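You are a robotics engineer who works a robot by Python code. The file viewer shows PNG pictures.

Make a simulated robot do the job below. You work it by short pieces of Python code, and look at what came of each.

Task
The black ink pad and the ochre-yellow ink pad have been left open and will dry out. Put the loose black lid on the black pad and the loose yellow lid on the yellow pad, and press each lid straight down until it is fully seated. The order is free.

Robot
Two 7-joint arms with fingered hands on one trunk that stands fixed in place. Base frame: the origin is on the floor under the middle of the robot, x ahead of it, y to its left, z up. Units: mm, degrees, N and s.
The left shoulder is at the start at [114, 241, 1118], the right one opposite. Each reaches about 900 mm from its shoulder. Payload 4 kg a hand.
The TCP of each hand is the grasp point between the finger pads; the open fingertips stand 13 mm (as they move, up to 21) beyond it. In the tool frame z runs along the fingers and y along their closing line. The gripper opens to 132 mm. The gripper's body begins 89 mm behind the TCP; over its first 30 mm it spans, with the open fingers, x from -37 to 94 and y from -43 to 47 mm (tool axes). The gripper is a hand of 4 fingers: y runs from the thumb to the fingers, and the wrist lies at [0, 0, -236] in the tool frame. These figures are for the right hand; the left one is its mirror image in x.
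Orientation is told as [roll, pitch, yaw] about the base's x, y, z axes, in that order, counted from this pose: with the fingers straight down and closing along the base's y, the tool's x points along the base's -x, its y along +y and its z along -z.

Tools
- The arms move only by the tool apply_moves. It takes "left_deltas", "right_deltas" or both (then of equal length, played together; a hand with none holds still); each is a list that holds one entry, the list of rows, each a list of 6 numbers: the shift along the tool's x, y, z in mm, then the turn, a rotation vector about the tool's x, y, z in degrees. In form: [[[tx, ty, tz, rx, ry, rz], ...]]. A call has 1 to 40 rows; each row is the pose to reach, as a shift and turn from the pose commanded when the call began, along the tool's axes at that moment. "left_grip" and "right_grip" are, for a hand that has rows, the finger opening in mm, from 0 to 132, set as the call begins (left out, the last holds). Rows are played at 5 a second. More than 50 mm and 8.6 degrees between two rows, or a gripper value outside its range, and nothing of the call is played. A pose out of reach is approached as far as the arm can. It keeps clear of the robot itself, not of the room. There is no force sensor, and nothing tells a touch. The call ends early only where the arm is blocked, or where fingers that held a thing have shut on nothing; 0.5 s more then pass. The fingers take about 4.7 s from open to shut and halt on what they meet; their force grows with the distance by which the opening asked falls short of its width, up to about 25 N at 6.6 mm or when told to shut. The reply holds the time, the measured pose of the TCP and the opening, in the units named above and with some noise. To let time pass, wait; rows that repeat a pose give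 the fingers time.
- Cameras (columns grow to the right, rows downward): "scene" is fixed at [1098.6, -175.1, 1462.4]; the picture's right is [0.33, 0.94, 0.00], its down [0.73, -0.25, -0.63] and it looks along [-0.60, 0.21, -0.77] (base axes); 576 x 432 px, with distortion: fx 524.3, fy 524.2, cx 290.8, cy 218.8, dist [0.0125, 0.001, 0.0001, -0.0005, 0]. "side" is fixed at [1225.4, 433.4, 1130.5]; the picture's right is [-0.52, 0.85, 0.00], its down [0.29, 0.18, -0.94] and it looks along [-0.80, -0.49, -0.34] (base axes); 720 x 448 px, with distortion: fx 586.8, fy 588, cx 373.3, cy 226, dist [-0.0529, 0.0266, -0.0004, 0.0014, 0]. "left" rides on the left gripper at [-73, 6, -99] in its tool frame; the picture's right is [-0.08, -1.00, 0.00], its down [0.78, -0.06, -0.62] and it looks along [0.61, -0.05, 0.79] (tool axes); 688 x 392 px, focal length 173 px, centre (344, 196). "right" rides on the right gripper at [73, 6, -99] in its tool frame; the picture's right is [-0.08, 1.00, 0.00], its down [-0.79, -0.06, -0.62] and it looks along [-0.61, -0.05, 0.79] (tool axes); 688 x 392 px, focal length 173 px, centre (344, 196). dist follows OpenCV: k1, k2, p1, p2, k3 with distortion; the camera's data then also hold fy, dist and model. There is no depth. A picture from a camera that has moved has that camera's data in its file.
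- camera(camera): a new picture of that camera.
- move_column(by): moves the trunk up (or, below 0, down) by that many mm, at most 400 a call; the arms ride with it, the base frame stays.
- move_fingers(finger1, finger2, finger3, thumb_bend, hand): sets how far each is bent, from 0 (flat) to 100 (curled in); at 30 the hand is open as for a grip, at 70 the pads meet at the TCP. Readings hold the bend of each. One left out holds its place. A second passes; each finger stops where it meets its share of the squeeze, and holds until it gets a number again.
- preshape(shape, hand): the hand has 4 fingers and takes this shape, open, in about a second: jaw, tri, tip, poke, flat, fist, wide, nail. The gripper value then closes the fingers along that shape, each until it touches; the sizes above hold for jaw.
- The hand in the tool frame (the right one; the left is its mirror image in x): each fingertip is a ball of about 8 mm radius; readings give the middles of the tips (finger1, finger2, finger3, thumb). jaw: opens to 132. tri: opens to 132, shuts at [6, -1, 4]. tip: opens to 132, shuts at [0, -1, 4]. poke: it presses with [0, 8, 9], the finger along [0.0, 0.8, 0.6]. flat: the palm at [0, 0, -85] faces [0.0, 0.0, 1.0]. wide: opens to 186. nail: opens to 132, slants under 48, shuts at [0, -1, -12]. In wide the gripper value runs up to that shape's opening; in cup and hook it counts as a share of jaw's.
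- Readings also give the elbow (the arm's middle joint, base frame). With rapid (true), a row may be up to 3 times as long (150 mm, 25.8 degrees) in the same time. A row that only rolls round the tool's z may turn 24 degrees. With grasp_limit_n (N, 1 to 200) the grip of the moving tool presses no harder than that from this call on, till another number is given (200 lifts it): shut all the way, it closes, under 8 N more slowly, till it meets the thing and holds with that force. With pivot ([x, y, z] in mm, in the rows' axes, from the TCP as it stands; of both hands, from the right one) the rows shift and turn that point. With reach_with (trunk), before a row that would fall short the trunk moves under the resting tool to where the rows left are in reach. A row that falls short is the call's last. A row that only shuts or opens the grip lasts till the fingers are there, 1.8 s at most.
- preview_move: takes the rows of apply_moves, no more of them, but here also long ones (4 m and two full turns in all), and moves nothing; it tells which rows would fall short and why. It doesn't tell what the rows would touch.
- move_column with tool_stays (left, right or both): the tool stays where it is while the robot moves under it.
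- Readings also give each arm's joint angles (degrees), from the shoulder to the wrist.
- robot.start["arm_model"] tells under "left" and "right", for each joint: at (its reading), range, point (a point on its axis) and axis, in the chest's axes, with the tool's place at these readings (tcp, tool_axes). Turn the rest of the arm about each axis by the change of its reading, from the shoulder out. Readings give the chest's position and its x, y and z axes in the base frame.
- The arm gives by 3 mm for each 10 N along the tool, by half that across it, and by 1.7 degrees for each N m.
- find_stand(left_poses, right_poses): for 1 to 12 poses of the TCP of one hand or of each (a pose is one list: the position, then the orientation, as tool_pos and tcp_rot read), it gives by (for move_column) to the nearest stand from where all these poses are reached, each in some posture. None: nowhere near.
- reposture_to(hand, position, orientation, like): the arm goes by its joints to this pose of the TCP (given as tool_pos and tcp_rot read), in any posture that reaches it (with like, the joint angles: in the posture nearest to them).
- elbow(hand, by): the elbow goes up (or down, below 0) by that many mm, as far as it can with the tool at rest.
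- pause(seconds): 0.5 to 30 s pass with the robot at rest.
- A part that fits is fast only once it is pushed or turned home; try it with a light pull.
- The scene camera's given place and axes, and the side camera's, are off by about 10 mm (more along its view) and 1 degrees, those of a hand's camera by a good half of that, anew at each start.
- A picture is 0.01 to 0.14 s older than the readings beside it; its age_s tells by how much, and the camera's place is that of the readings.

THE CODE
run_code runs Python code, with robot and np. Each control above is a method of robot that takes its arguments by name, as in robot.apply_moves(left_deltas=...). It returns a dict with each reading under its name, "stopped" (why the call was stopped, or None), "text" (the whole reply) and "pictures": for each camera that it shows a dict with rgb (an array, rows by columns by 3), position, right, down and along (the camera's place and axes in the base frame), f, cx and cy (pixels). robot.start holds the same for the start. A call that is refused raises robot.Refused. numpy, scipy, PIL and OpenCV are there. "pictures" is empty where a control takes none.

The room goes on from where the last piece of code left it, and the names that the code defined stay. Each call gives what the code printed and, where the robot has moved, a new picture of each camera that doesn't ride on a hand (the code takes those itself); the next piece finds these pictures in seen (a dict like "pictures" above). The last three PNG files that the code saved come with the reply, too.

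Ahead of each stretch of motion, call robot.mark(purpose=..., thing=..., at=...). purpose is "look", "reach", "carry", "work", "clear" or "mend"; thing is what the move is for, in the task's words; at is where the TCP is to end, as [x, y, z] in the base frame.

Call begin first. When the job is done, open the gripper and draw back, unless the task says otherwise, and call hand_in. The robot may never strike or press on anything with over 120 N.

Request:
begin()

```text
The code runs in /workdir/runs/start0.
t: 0.0
left_tool_pos: [540.7, 297.6, 1013.4]
left_tcp_rot: [0.0, 0.0, -0.1]
left_width: 131.9
left_shape: jaw
left_bend: [30.0, 30.0, 30.0, 30.0]
left_fingertips: [[-22.7, 74.2, 5.1], [-0.6, 74.9, 5.1], [22.9, 74.7, 5.1], [0.3, -75.9, 4.4]]
left_joint angles: [169.2, -8.2, -16.6, 104.9, 17.7, -53.7, 67.4]
left_elbow: [288.5, 203.9, 1414.7]
right_tool_pos: [545.8, -245.1, 906.6]
right_tcp_rot: [0.1, -0.1, 0.0]
right_width: 132.1
right_shape: jaw
right_bend: [30.0, 30.0, 30.0, 30.0]
right_fingertips: [[23.2, 74.0, 5.2], [-0.2, 74.6, 5.1], [-22.4, 73.4, 4.2], [0.2, -75.2, 3.7]]
right_joint angles: [159.1, 9.9, 7.3, 109.3, -20.4, -37.7, -73.4]
right_elbow: [337.1, -296.3, 1374.6]
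trunk travel left (down, up): [-134.0, 218.0]
chest position: [95.0, -0.4, 1123.4]
chest axes: [[0.9681, 0.0, -0.2505], [0.0, 1.0, 0.0], [0.2505, 0.0, 0.9681]]
at 0 s; pictures: scene, side
```

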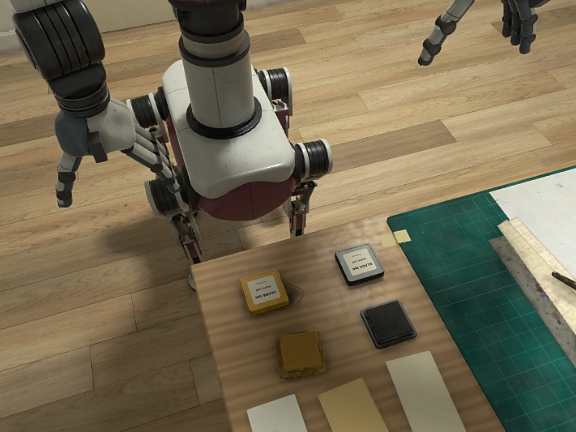

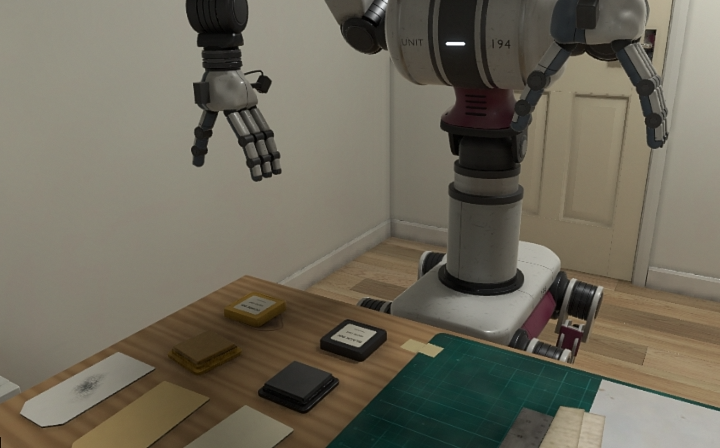

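```python
import cv2, numpy as np
from PIL import Image
print(robot.start.keys())
P={}
for c in ['scene','side','left','right']:
    r=robot.camera(camera=c)
    P[c]=r['pictures'][c]
    print(c,{k:v for k,v in P[c].items() if k!='rgb'})
def crop(p,x0,y0,x1,y1,s,name):
    im=p['rgb'] if isinstance(p,dict) else p
    Image.fromarray(im[y0:y1,x0:x1]).resize(((x1-x0)*s,(y1-y0)*s),Image.BICUBIC).save(name)
crop(P['scene'],220,225,440,395,5,'a.png')
crop(P['side'],150,275,410,425,5,'b.png')
crop(P['right'],0,0,688,392,2,'c.png')
print(robot.start['arm_model'])
```

```text
dict_keys(['stopped', 'text', 't', 'left_tool_pos', 'left_tcp_rot', 'left_width', 'left_shape', 'left_bend', 'left_fingertips', 'left_joint angles', 'left_elbow', 'right_tool_pos', 'right_tcp_rot', 'right_width', 'right_shape', 'right_bend', 'right_fingertips', 'right_joint angles', 'right_elbow', 'trunk travel left (down, up)', 'chest position', 'chest axes', 'pictures', 'arm_model'])
scene {'position': array([1098.6, -175.1, 1462.4]), 'right': array([0.3292, 0.9442, 0.    ]), 'down': array([ 0.731 , -0.2549, -0.633 ]), 'along': array([-0.5977,  0.2084, -0.7741]), 'f': 524.3, 'cx': 290.8, 'cy': 218.8, 'fy': 524.2, 'dist': array([ 0.0125,  0.001 ,  0.0001, -0.0005,  0.    ]), 'model': 'radial', 'age_s': 0.095}
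side {'position': array([1225.4,  433.4, 1130.5]), 'right': array([-0.5198,  0.8543,  0.    ]), 'down': array([ 0.2924,  0.1779, -0.9396]), 'along': array([-0.8027, -0.4884, -0.3423]), 'f': 586.8, 'cx': 373.3, 'cy': 226.0, 'fy': 588.0, 'dist': array([-0.0529,  0.0266, -0.0004,  0.0014,  0.    ]), 'model': 'radial', 'age_s': 0.096}
left {'position': array([ 617.3,  304.2, 1112.6]), 'right': array([ 7.71e-02, -9.97e-01, -9.00e-04]), 'down': array([-0.7846, -0.0612,  0.6169]), 'along': array([-0.6151, -0.0469, -0.7871]), 'f': 172.8, 'cx': 344.0, 'cy': 196.0, 'age_s': 0.103}
right {'position': array([ 473.4, -239.5, 1006.3]), 'right': array([0.0775, 0.997 , 0.    ]), 'down': array([ 0.7848, -0.061 ,  0.6167]), 'along': array([ 0.6149, -0.0477, -0.7871]), 'f': 172.8, 'cx': 344.0, 'cy': 196.0, 'age_s': 0.118}
{'left': {'at': [169.16, -8.18, -16.63, 104.93, 17.74, -53.75, 67.37], 'range': [[-66.0, 170.0], [-23.0, 147.0], [-147.0, 147.0], [2.0, 144.0], [-164.0, 164.0], [-115.0, 115.0], [-172.0, 172.0]], 'point': [[20.0, 170.2, 0.0], [20.0, 241.2, 0.0], [39.2, 226.5, 100.1], [112.8, 201.0, 329.4], [213.7, 230.5, 317.7], [400.9, 297.3, 234.6], [414.7, 297.3, 181.3]], 'axis': [[0.0, -1.0, 0.0], [-0.9822, 0.0, 0.188], [-0.1861, 0.1423, -0.9722], [-0.2555, 0.9484, 0.1877], [-0.8687, -0.3104, 0.386], [0.3726, -0.923, 0.0964], [-0.2506, -0.0001, 0.9681]], 'slides': [False, False, False, False, False, False, False], 'tcp': [460.1, 297.4, 5.8], 'tool_axes': [[-0.9681, -0.0001, -0.2506], [-0.0001, 1.0, 0.0], [0.2506, 0.0001, -0.9681]]}, 'right': {'at': [159.08, 9.91, 7.3, 109.28, -20.36, -37.74, -73.38], 'range': [[-66.0, 170.0], [-23.0, 147.0], [-147.0, 147.0], [2.0, 144.0], [-164.0, 164.0], [-115.0, 115.0], [-172.0, 172.0]], 'point': [[20.0, -170.2, 0.0], [20.0, -241.2, 0.0], [56.2, -258.9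, 94.7], [169.1, -296.4, 305.6], [266.3, -282.4, 266.0], [431.2, -244.7, 132.7], [445.0, -244.7, 79.4]], 'axis': [[0.0, -1.0, 0.0], [0.9341, 0.0, -0.3571], [0.3517, -0.172, 0.9202], [-0.0578, 0.9771, 0.2048], [0.7658, 0.175, -0.6188], [0.277, -0.9582, 0.0719], [0.2503, -0.0003, -0.9682]], 'slides': [False, False, False, False, False, False, False], 'tcp': [490.4, -244.7, -96.2], 'tool_axes': [[-0.9682, -0.0002, -0.2503], [-0.0001, 1.0, -0.0003], [0.2503, -0.0003, -0.9682]]}}
at 0 s; pictures: a.png, b.png, c.png
```

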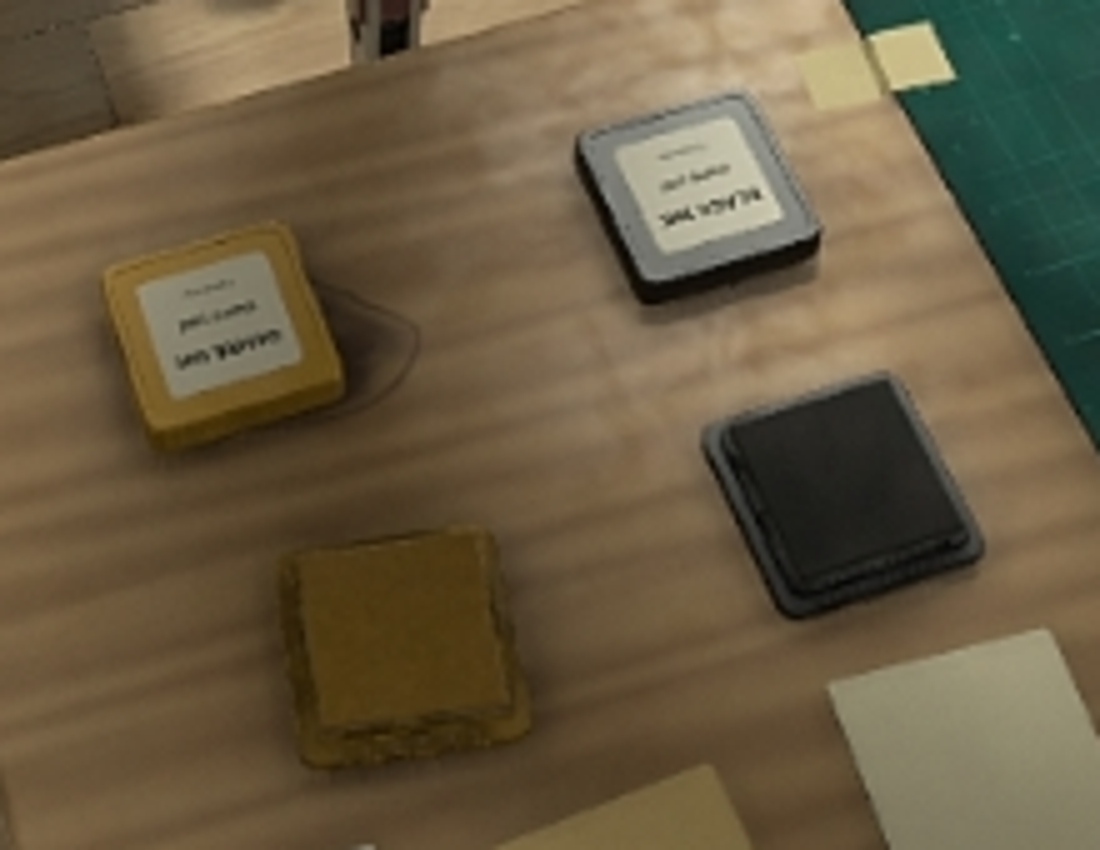

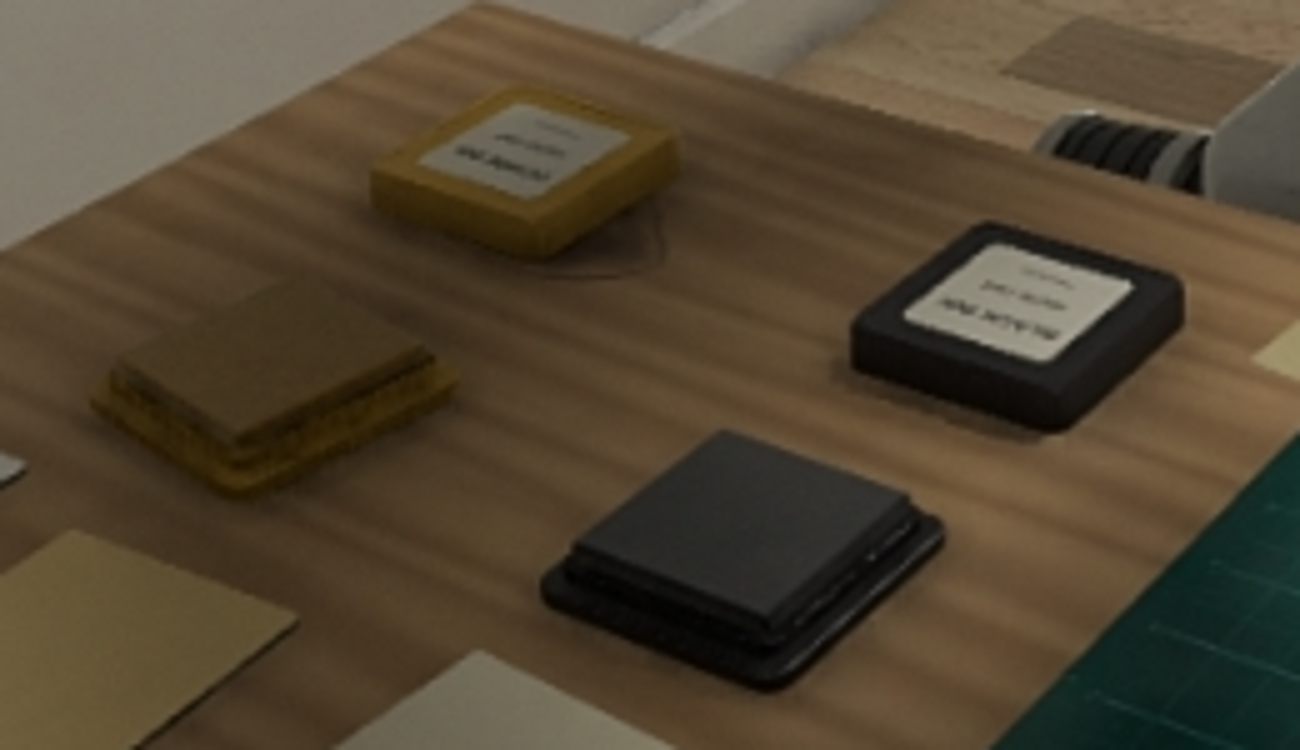

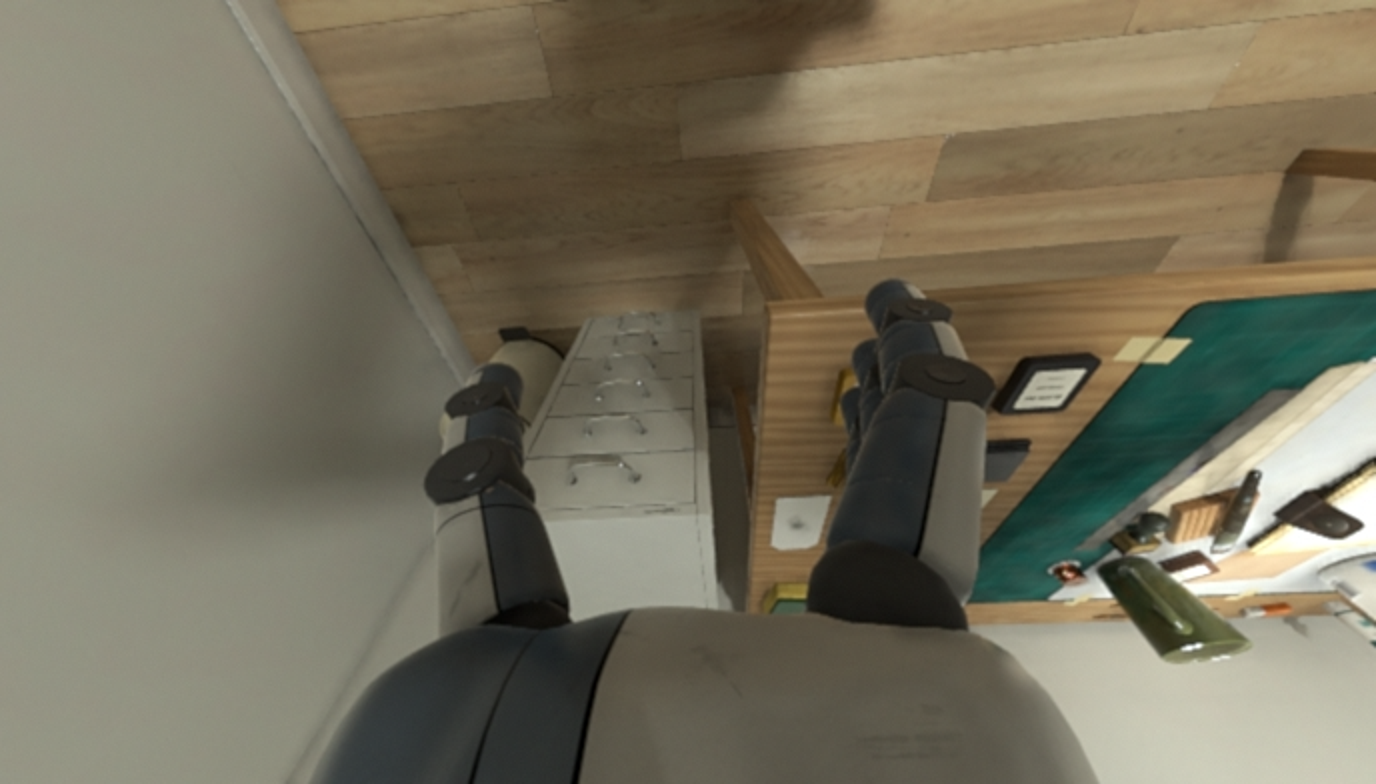

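```python
def grab(c,n=8):
    ims=[];ps=[]
    for i in range(n):
        p=robot.camera(camera=c)['pictures'][c]; ims.append(p['rgb'].astype(np.float32)); ps.append(p)
    q=dict(ps[-1]); q['avg']=np.mean(ims,0); q['rgb']=np.clip(q['avg']+0.5,0,255).astype(np.uint8)
    for k in ['position','right','down','along']:
        q[k]=np.mean([p[k] for p in ps],0)
    return q
P0={c:grab(c,12) for c in ['scene','side','left','right']}
def K(p): return np.array([[p['f'],0,p['cx']],[0,p.get('fy',p['f']),p['cy']],[0,0,1.]])
def D(p): return np.array(p.get('dist',np.zeros(5)),float)
def Rc(p):
    M=np.array([p['right'],p['down'],p['along']]); u,s,v=np.linalg.svd(M); return u@v
def ray(p,uv):
    x=cv2.undistortPoints(np.array([[uv]],float),K(p),D(p))[0,0]
    d=Rc(p).T@np.array([x[0],x[1],1]); return d/np.linalg.norm(d)
def proj(p,X):
    X=np.atleast_2d(np.array(X,float)); Y=(X-p['position'])@Rc(p).T
    x=Y[:,0]/Y[:,2]; y=Y[:,1]/Y[:,2]; k1,k2,p1,p2,k3=D(p); r2=x*x+y*y
    f=1+k1*r2+k2*r2**2+k3*r2**3
    xd=x*f+2*p1*x*y+p2*(r2+2*x*x); yd=y*f+p1*(r2+2*y*y)+2*p2*x*y
    return np.stack([p['f']*xd+p['cx'],p.get('fy',p['f'])*yd+p['cy']],1)
def onz(p,uv,z):
    d=ray(p,uv); return p['position']+d*(z-p['position'][2])/d[2]
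def tri(obs):
    A=np.zeros((3,3));b=np.zeros(3)
    for p,uv in obs:
        d=ray(p,uv);M=np.eye(3)-np.outer(d,d);A+=M;b+=M@p['position']
    X=np.linalg.solve(A,b)
    return X,[np.round(proj(p,X)[0]-uv,1) for p,uv in obs]
def crop(p,x0,y0,x1,y1,s,name,gamma=1.0):
    im=p.get('avg',p['rgb']).astype(np.float32)
    im=255*(im/255)**gamma
    im=cv2.resize(im[y0:y1,x0:x1],None,fx=s,fy=s,interpolation=cv2.INTER_CUBIC)
    Image.fromarray(np.clip(im,0,255).astype(np.uint8)).save(name)
crop(P0['scene'],230,235,430,390,6,'a.png',0.7)
crop(P0['side'],160,285,400,420,6,'b.png',0.6)
crop(P0['left'],0,0,688,392,2,'c.png')
np.set_printoptions(suppress=True,precision=2)
sc=lambda x,y:(220+(x+.5)/5-.5,225+(y+.5)/5-.5)
sd=lambda x,y:(150+(x+.5)/5-.5,275+(y+.5)/5-.5)
for n,a,b in [('bl1',(613,147),(990,241)),('bl2',(733,113),(1137,283)),('bl3',(785,218),(1047,364)),('bl4',(661,257),(899,315)),
 ('yl1',(134,283),(516,101)),('yl2',(264,248),(633,134)),('yl3',(305,362),(533,202)),('yl4',(171,402),(415,163)),
 ('bp1',(726,425),(724,429)),('bp2',(888,377),(909,495)),('bp3',(965,528),(768,615)),('bp4',(800,582),(572,543))]:
    print(n,*tri([(P0['scene'],sc(*a)),(P0['side'],sd(*b))]))
```

```text
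bl1 [665.54  62.46 760.61] [array([-1.1,  6.1]), array([ 5.7, -5.4])]
bl2 [664.73 105.49 760.3 ] [array([-1.1,  5.5]), array([ 5.3, -5.2])]
bl3 [706.63 105.18 758.38] [array([-0.9,  5.5]), array([ 5.4, -5.1])]
bl4 [707.16  62.02 758.51] [array([-0.8,  5.5]), array([ 5.2, -4.8])]
yl1 [664.91 -99.14 758.74] [array([-1.1,  7.4]), array([ 6.2, -5.3])]
yl2 [665.24 -56.46 759.33] [array([-1. ,  6.7]), array([ 5.8, -5.1])]
yl3 [706.97 -56.52 756.8 ] [array([-0.9,  6.6]), array([ 5.9, -5. ])]
yl4 [706.89 -99.39 756.54] [array([-0.9,  6.8]), array([ 5.9, -4.8])]
bp1 [769.2   56.81 758.19] [array([-0.6,  6. ]), array([ 6. , -5.2])]
bp2 [770.69 109.81 759.8 ] [array([-0.7,  5.7]), array([ 5.9, -5.4])]
bp3 [822.56 109.48 759.17] [array([-0.4,  5.2]), array([ 5.6, -4.9])]
bp4 [822.5   56.59 757.84] [array([-0.4,  5.8]), array([ 6., -5.])]
at 0 s; pictures: a.png, b.png, c.png
```

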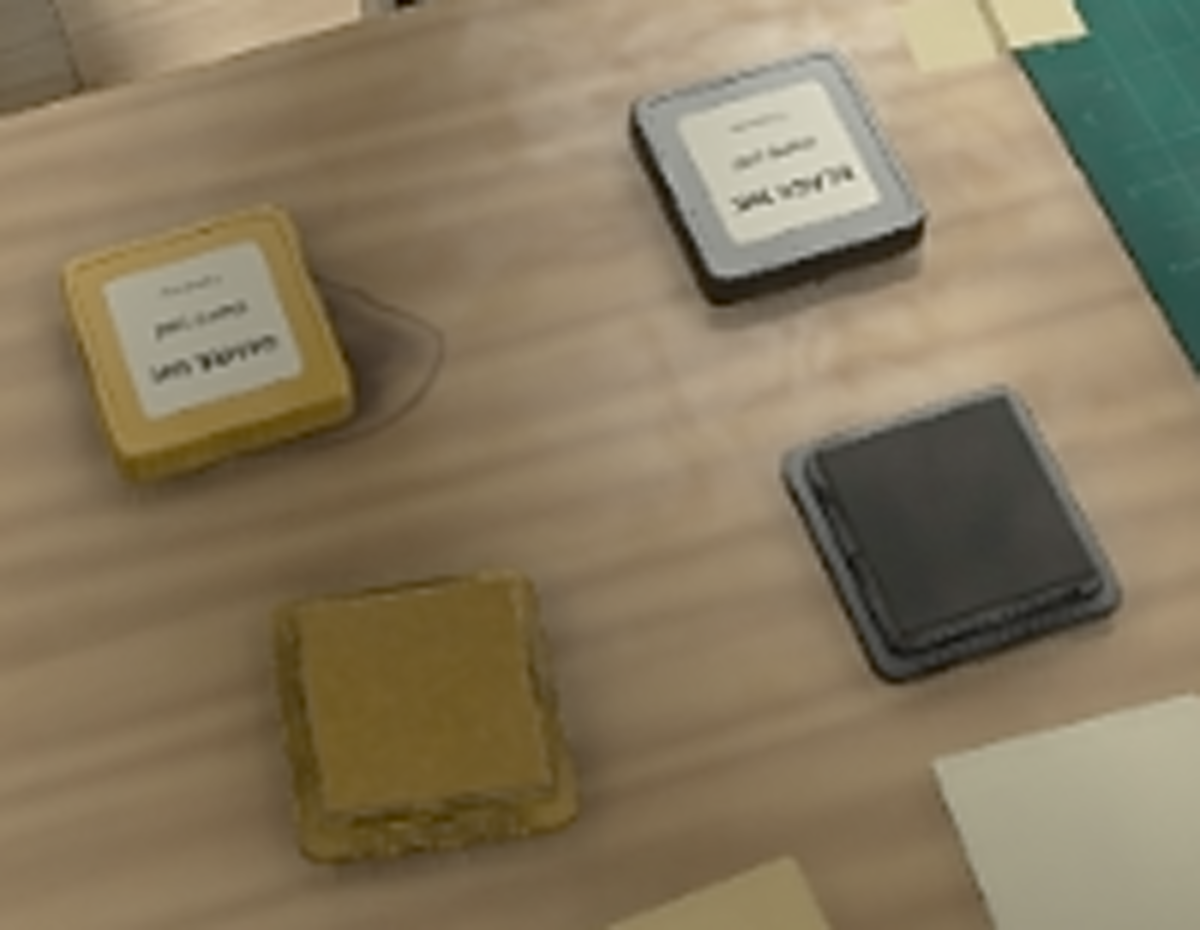

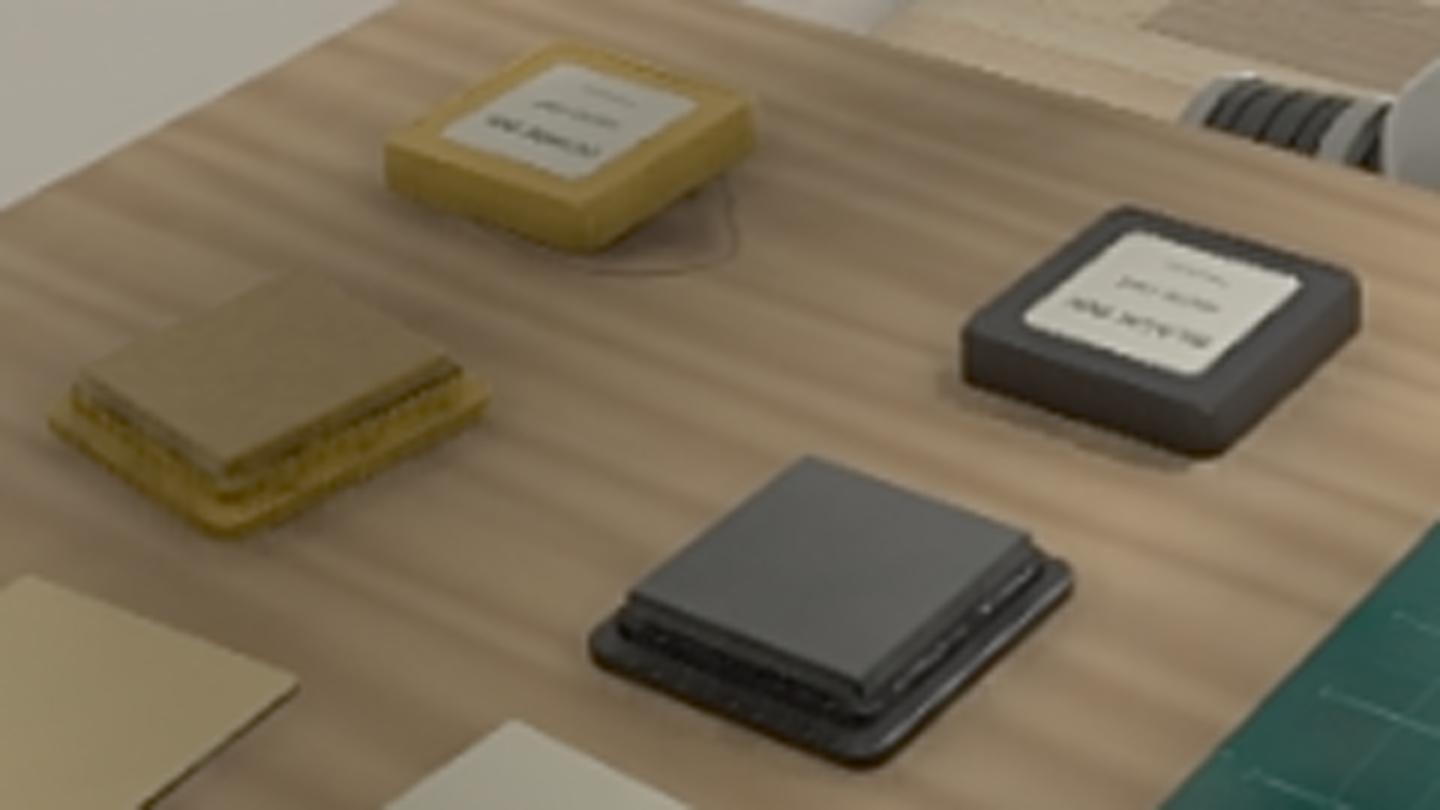

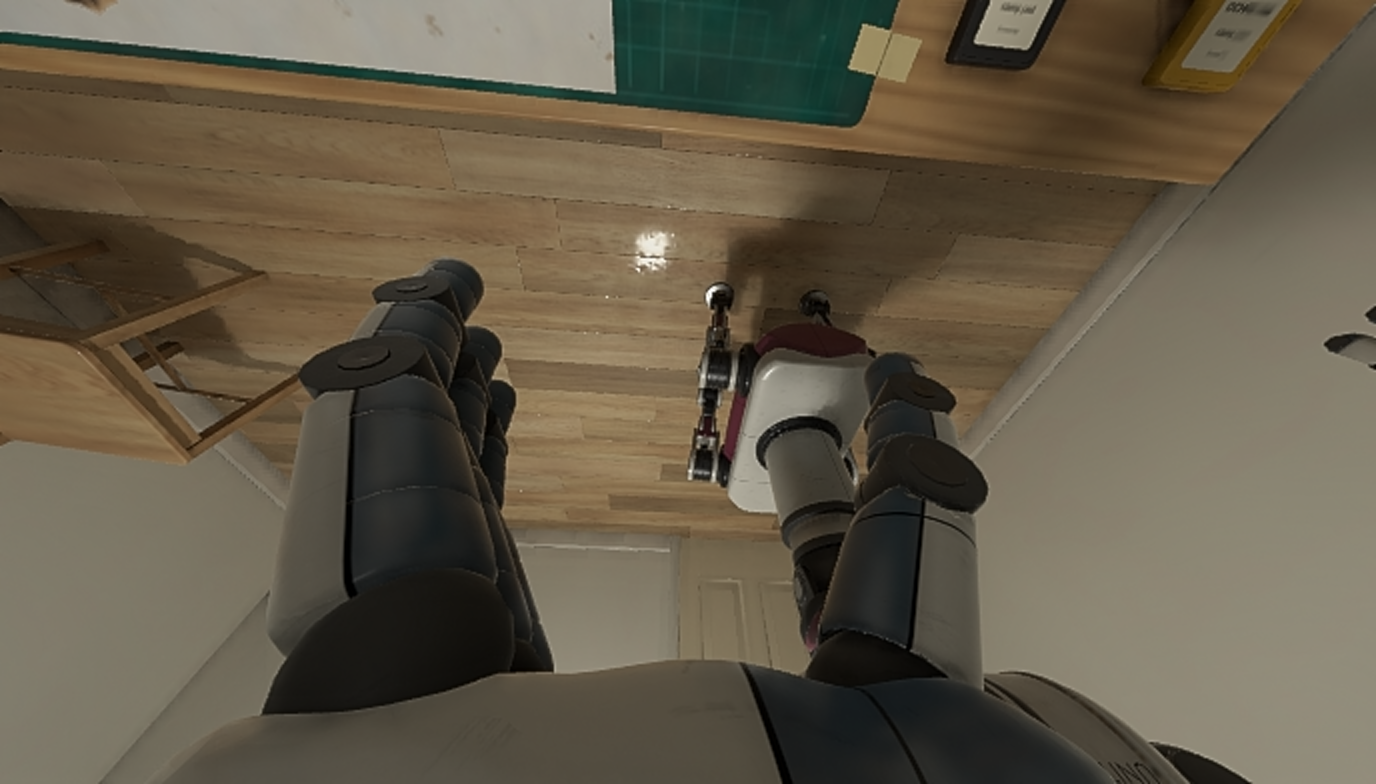

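```python
for yaw in [0,90,-90,180]:
  for nm,poses in [('y',[[686,-78,755,0,0,yaw],[796,-75,755,0,0,yaw-8],[796,-75,810,0,0,yaw-8]]),('b',[[686,84,755,0,0,yaw],[796,84,755,0,0,yaw],[796,84,810,0,0,yaw]])]:
    for h in ['left','right']:
        try:
            r=robot.find_stand(**{h+'_poses':poses}); print(yaw,nm,h,r['text'])
        except robot.Refused as e: print(yaw,nm,h,'REF',e)
crop(P0['scene'],30,90,210,230,7,'a.png',0.7)
crop(P0['side'],170,60,310,200,7,'b.png',0.6)
```

```text
0 y left by: None
0 y right by: None
0 b left by: -100.0
0 b right by: None
90 y left by: None
90 y right by: None
90 b left by: -100.0
90 b right by: None
-90 y left by: None
-90 y right by: None
-90 b left by: -100.0
-90 b right by: None
180 y left by: None
180 y right by: None
180 b left by: -100.0
180 b right by: None
at 0 s; pictures: scene, side, a.png, b.png
```

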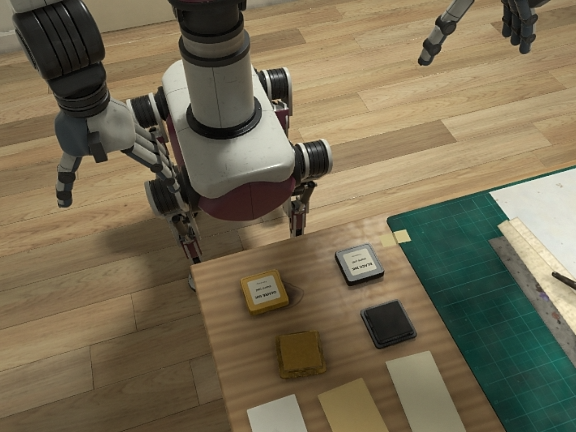

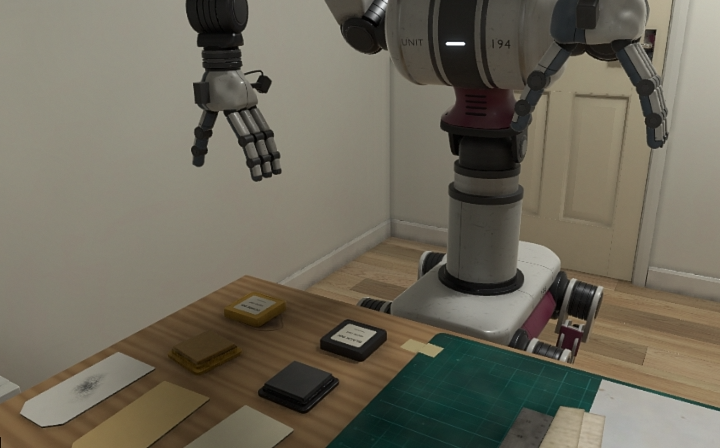

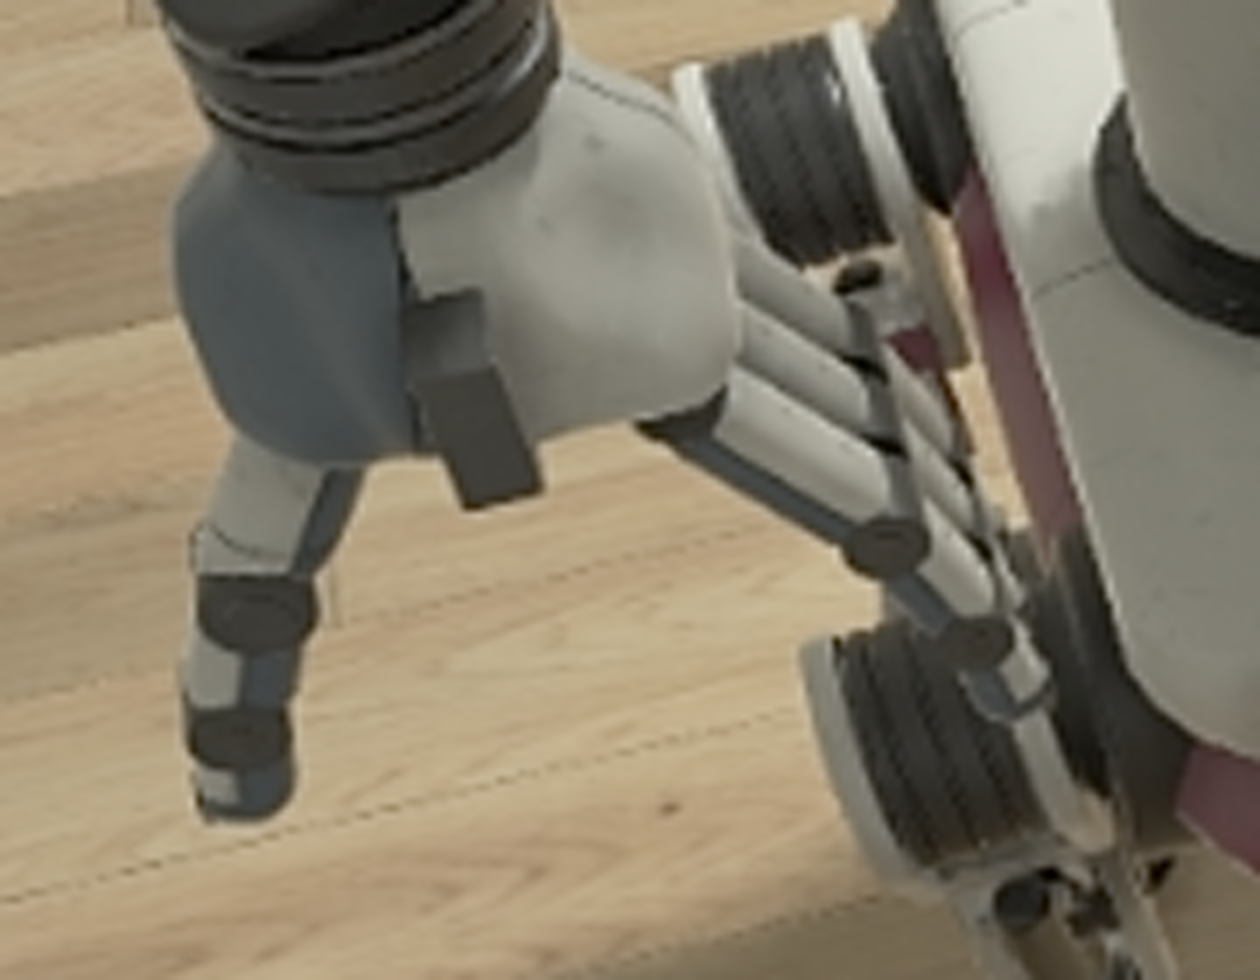

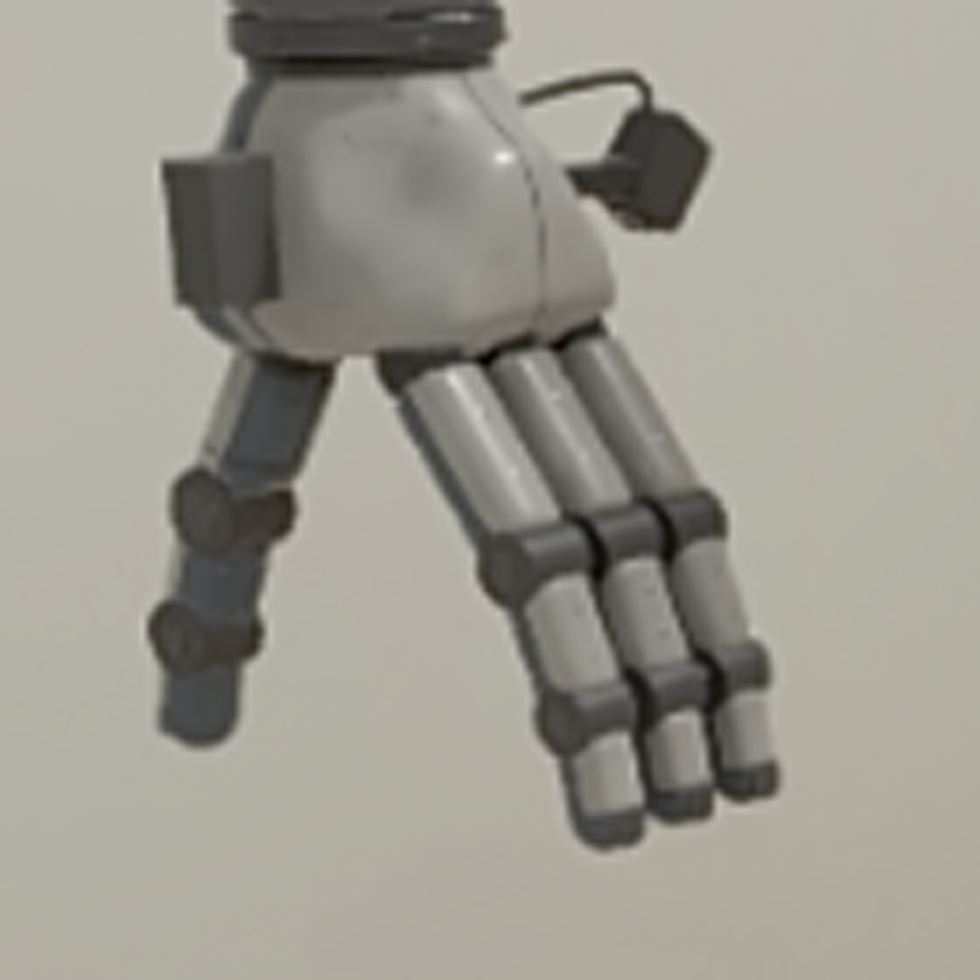

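```python
def mosaic(items,name,cols=2):
    tiles=[]
    for p,x0,y0,w,h,s,g in items:
        im=p.get('avg',p['rgb']).astype(np.float32); im=255*(im/255)**g
        t=cv2.resize(im[y0:y0+h,x0:x0+w],None,fx=s,fy=s,interpolation=cv2.INTER_CUBIC); tiles.append(np.clip(t,0,255).astype(np.uint8))
    H=max(t.shape[0] for t in tiles);W=max(t.shape[1] for t in tiles)
    rows=(len(tiles)+cols-1)//cols
    out=np.zeros((H*rows,W*cols,3),np.uint8)
    for i,t in enumerate(tiles): out[(i//cols)*H:(i//cols)*H+t.shape[0],(i%cols)*W:(i%cols)*W+t.shape[1]]=t
    Image.fromarray(out).save(name)
mosaic([(P0['scene'],405,0,140,80,5,.7),(P0['side'],495,80,175,100,4,.6),(P0['scene'],370,200,70,60,10,.7),(P0['side'],390,320,70,60,10,.6)],'a.png')
crop(P0['left'],410,0,630,110,6,'b.png',0.7)
crop(P0['right'],370,130,620,290,6,'c.png',0.8)
```

```text
at 0 s; pictures: a.png, b.png, c.png
```

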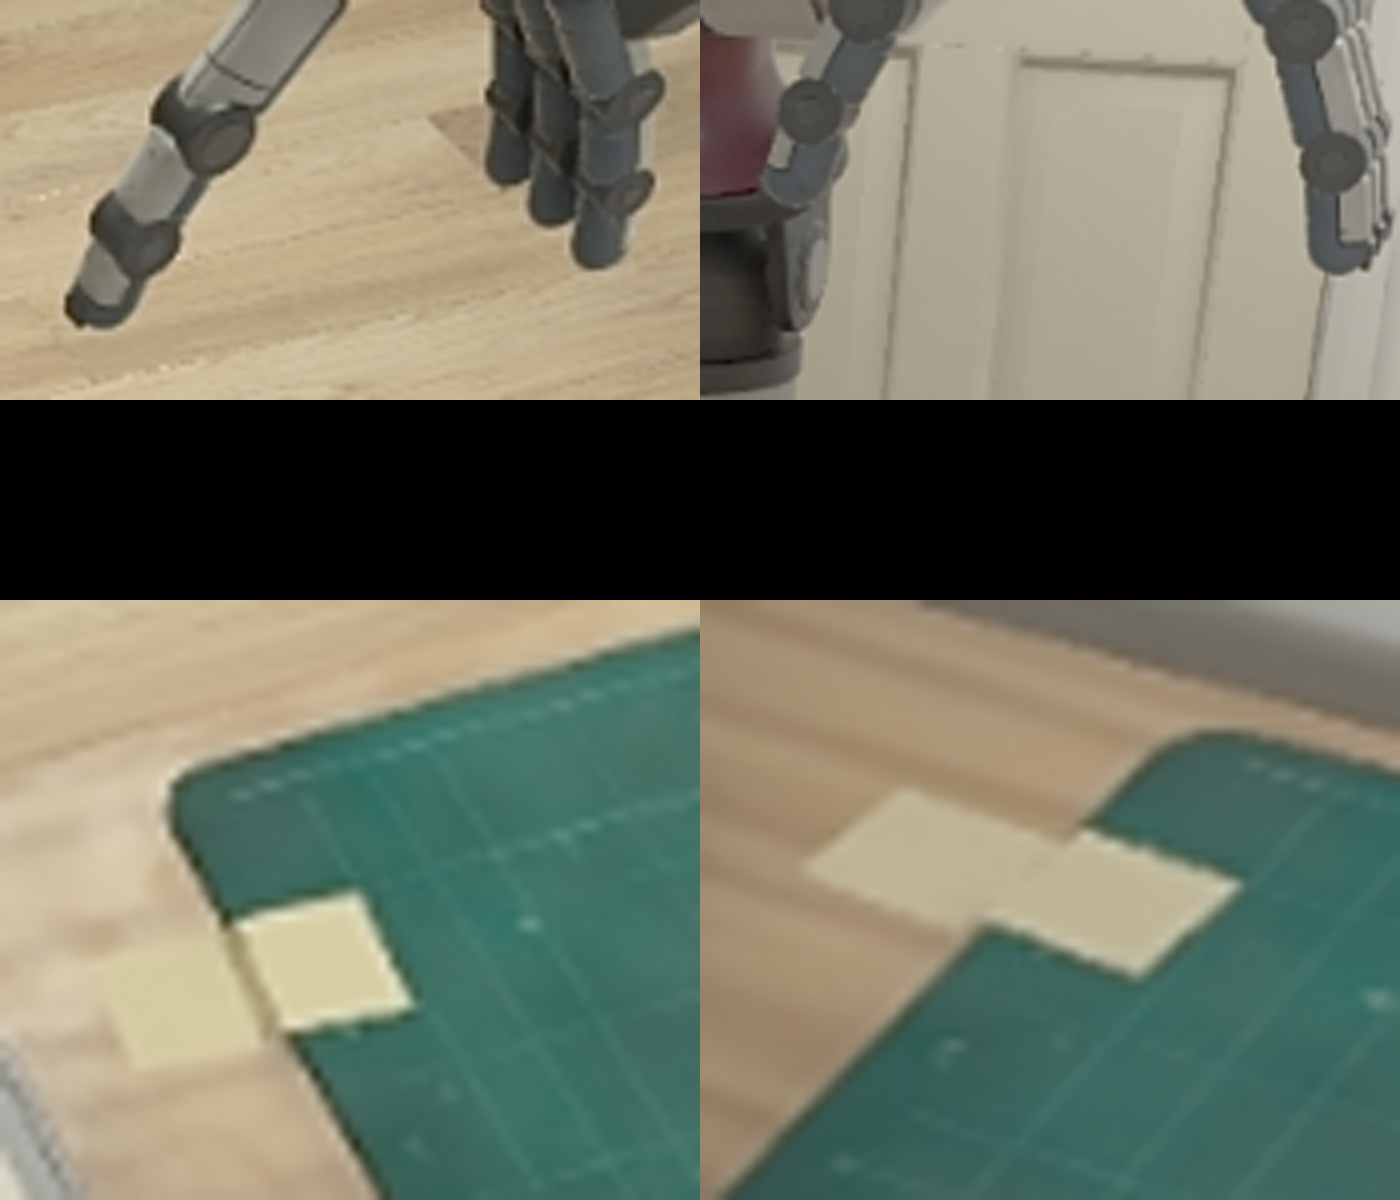

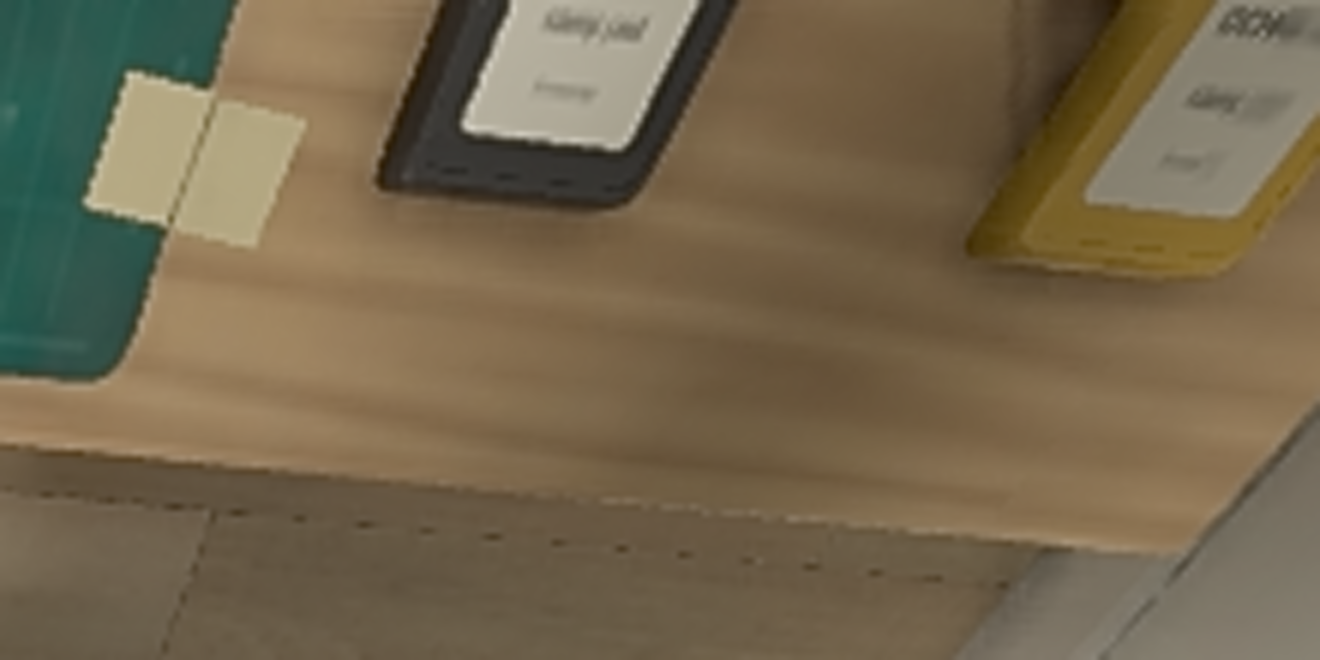

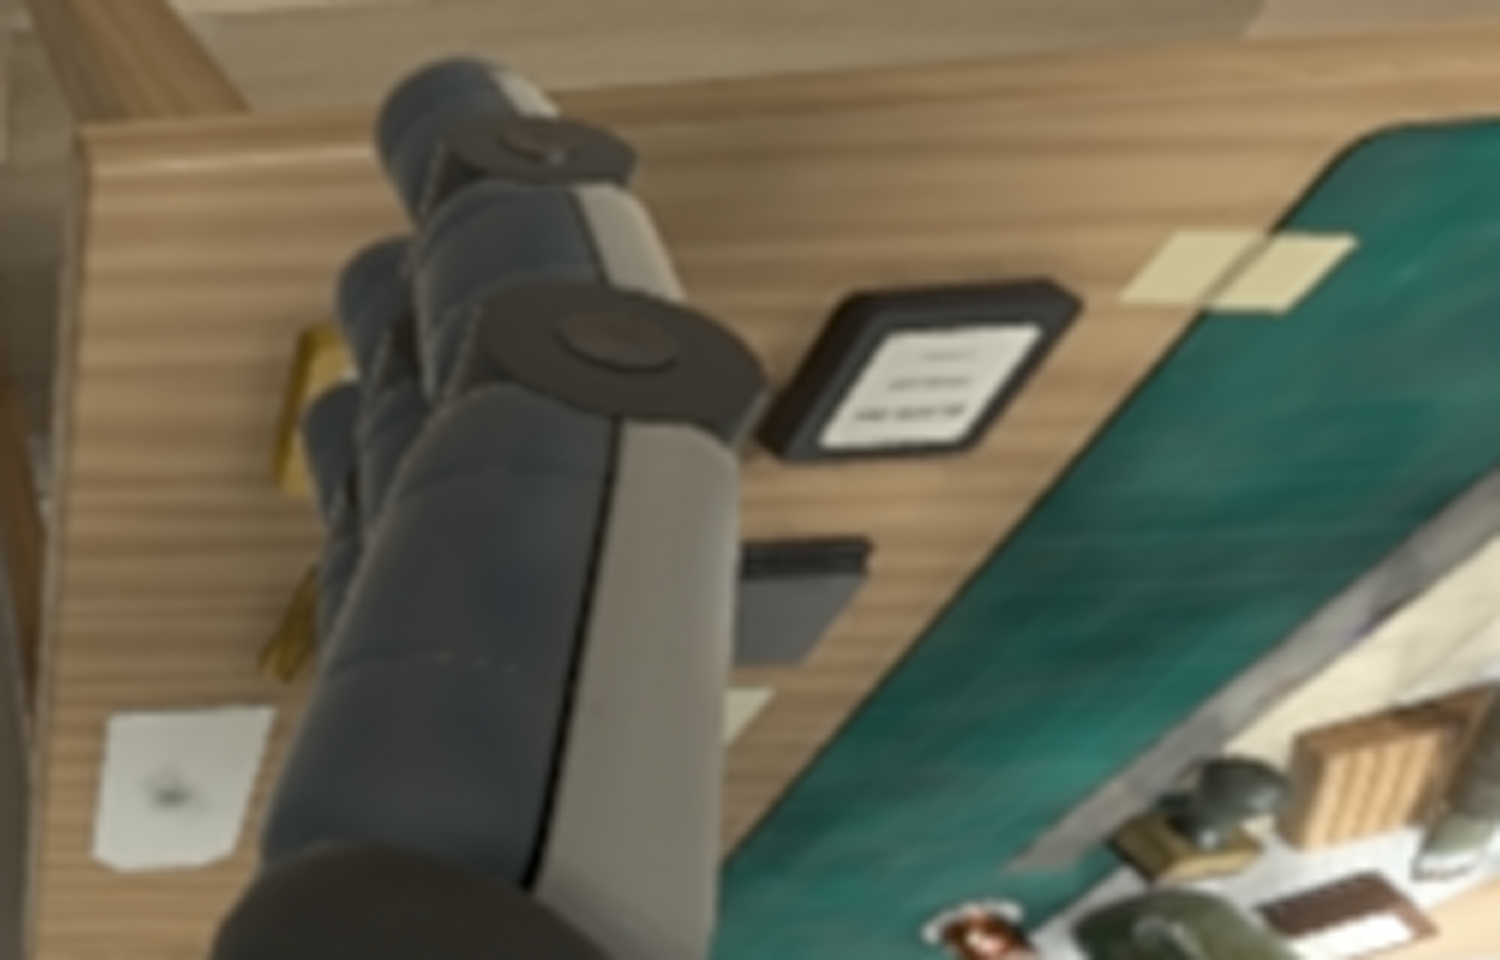

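```python
crop(P0['scene'],180,250,460,432,5,'a.png',0.7)
crop(P0['side'],10,265,310,448,5,'b.png',0.6)
mosaic([(P0['scene'],470,170,70,80,8,.7),(P0['side'],570,360,70,80,8,.6),(P0['right'],210,165,70,50,8,.6),(P0['left'],415,160,70,50,8,.6)],'c.png')
```

```text
at 0 s; pictures: a.png, b.png, c.png
```

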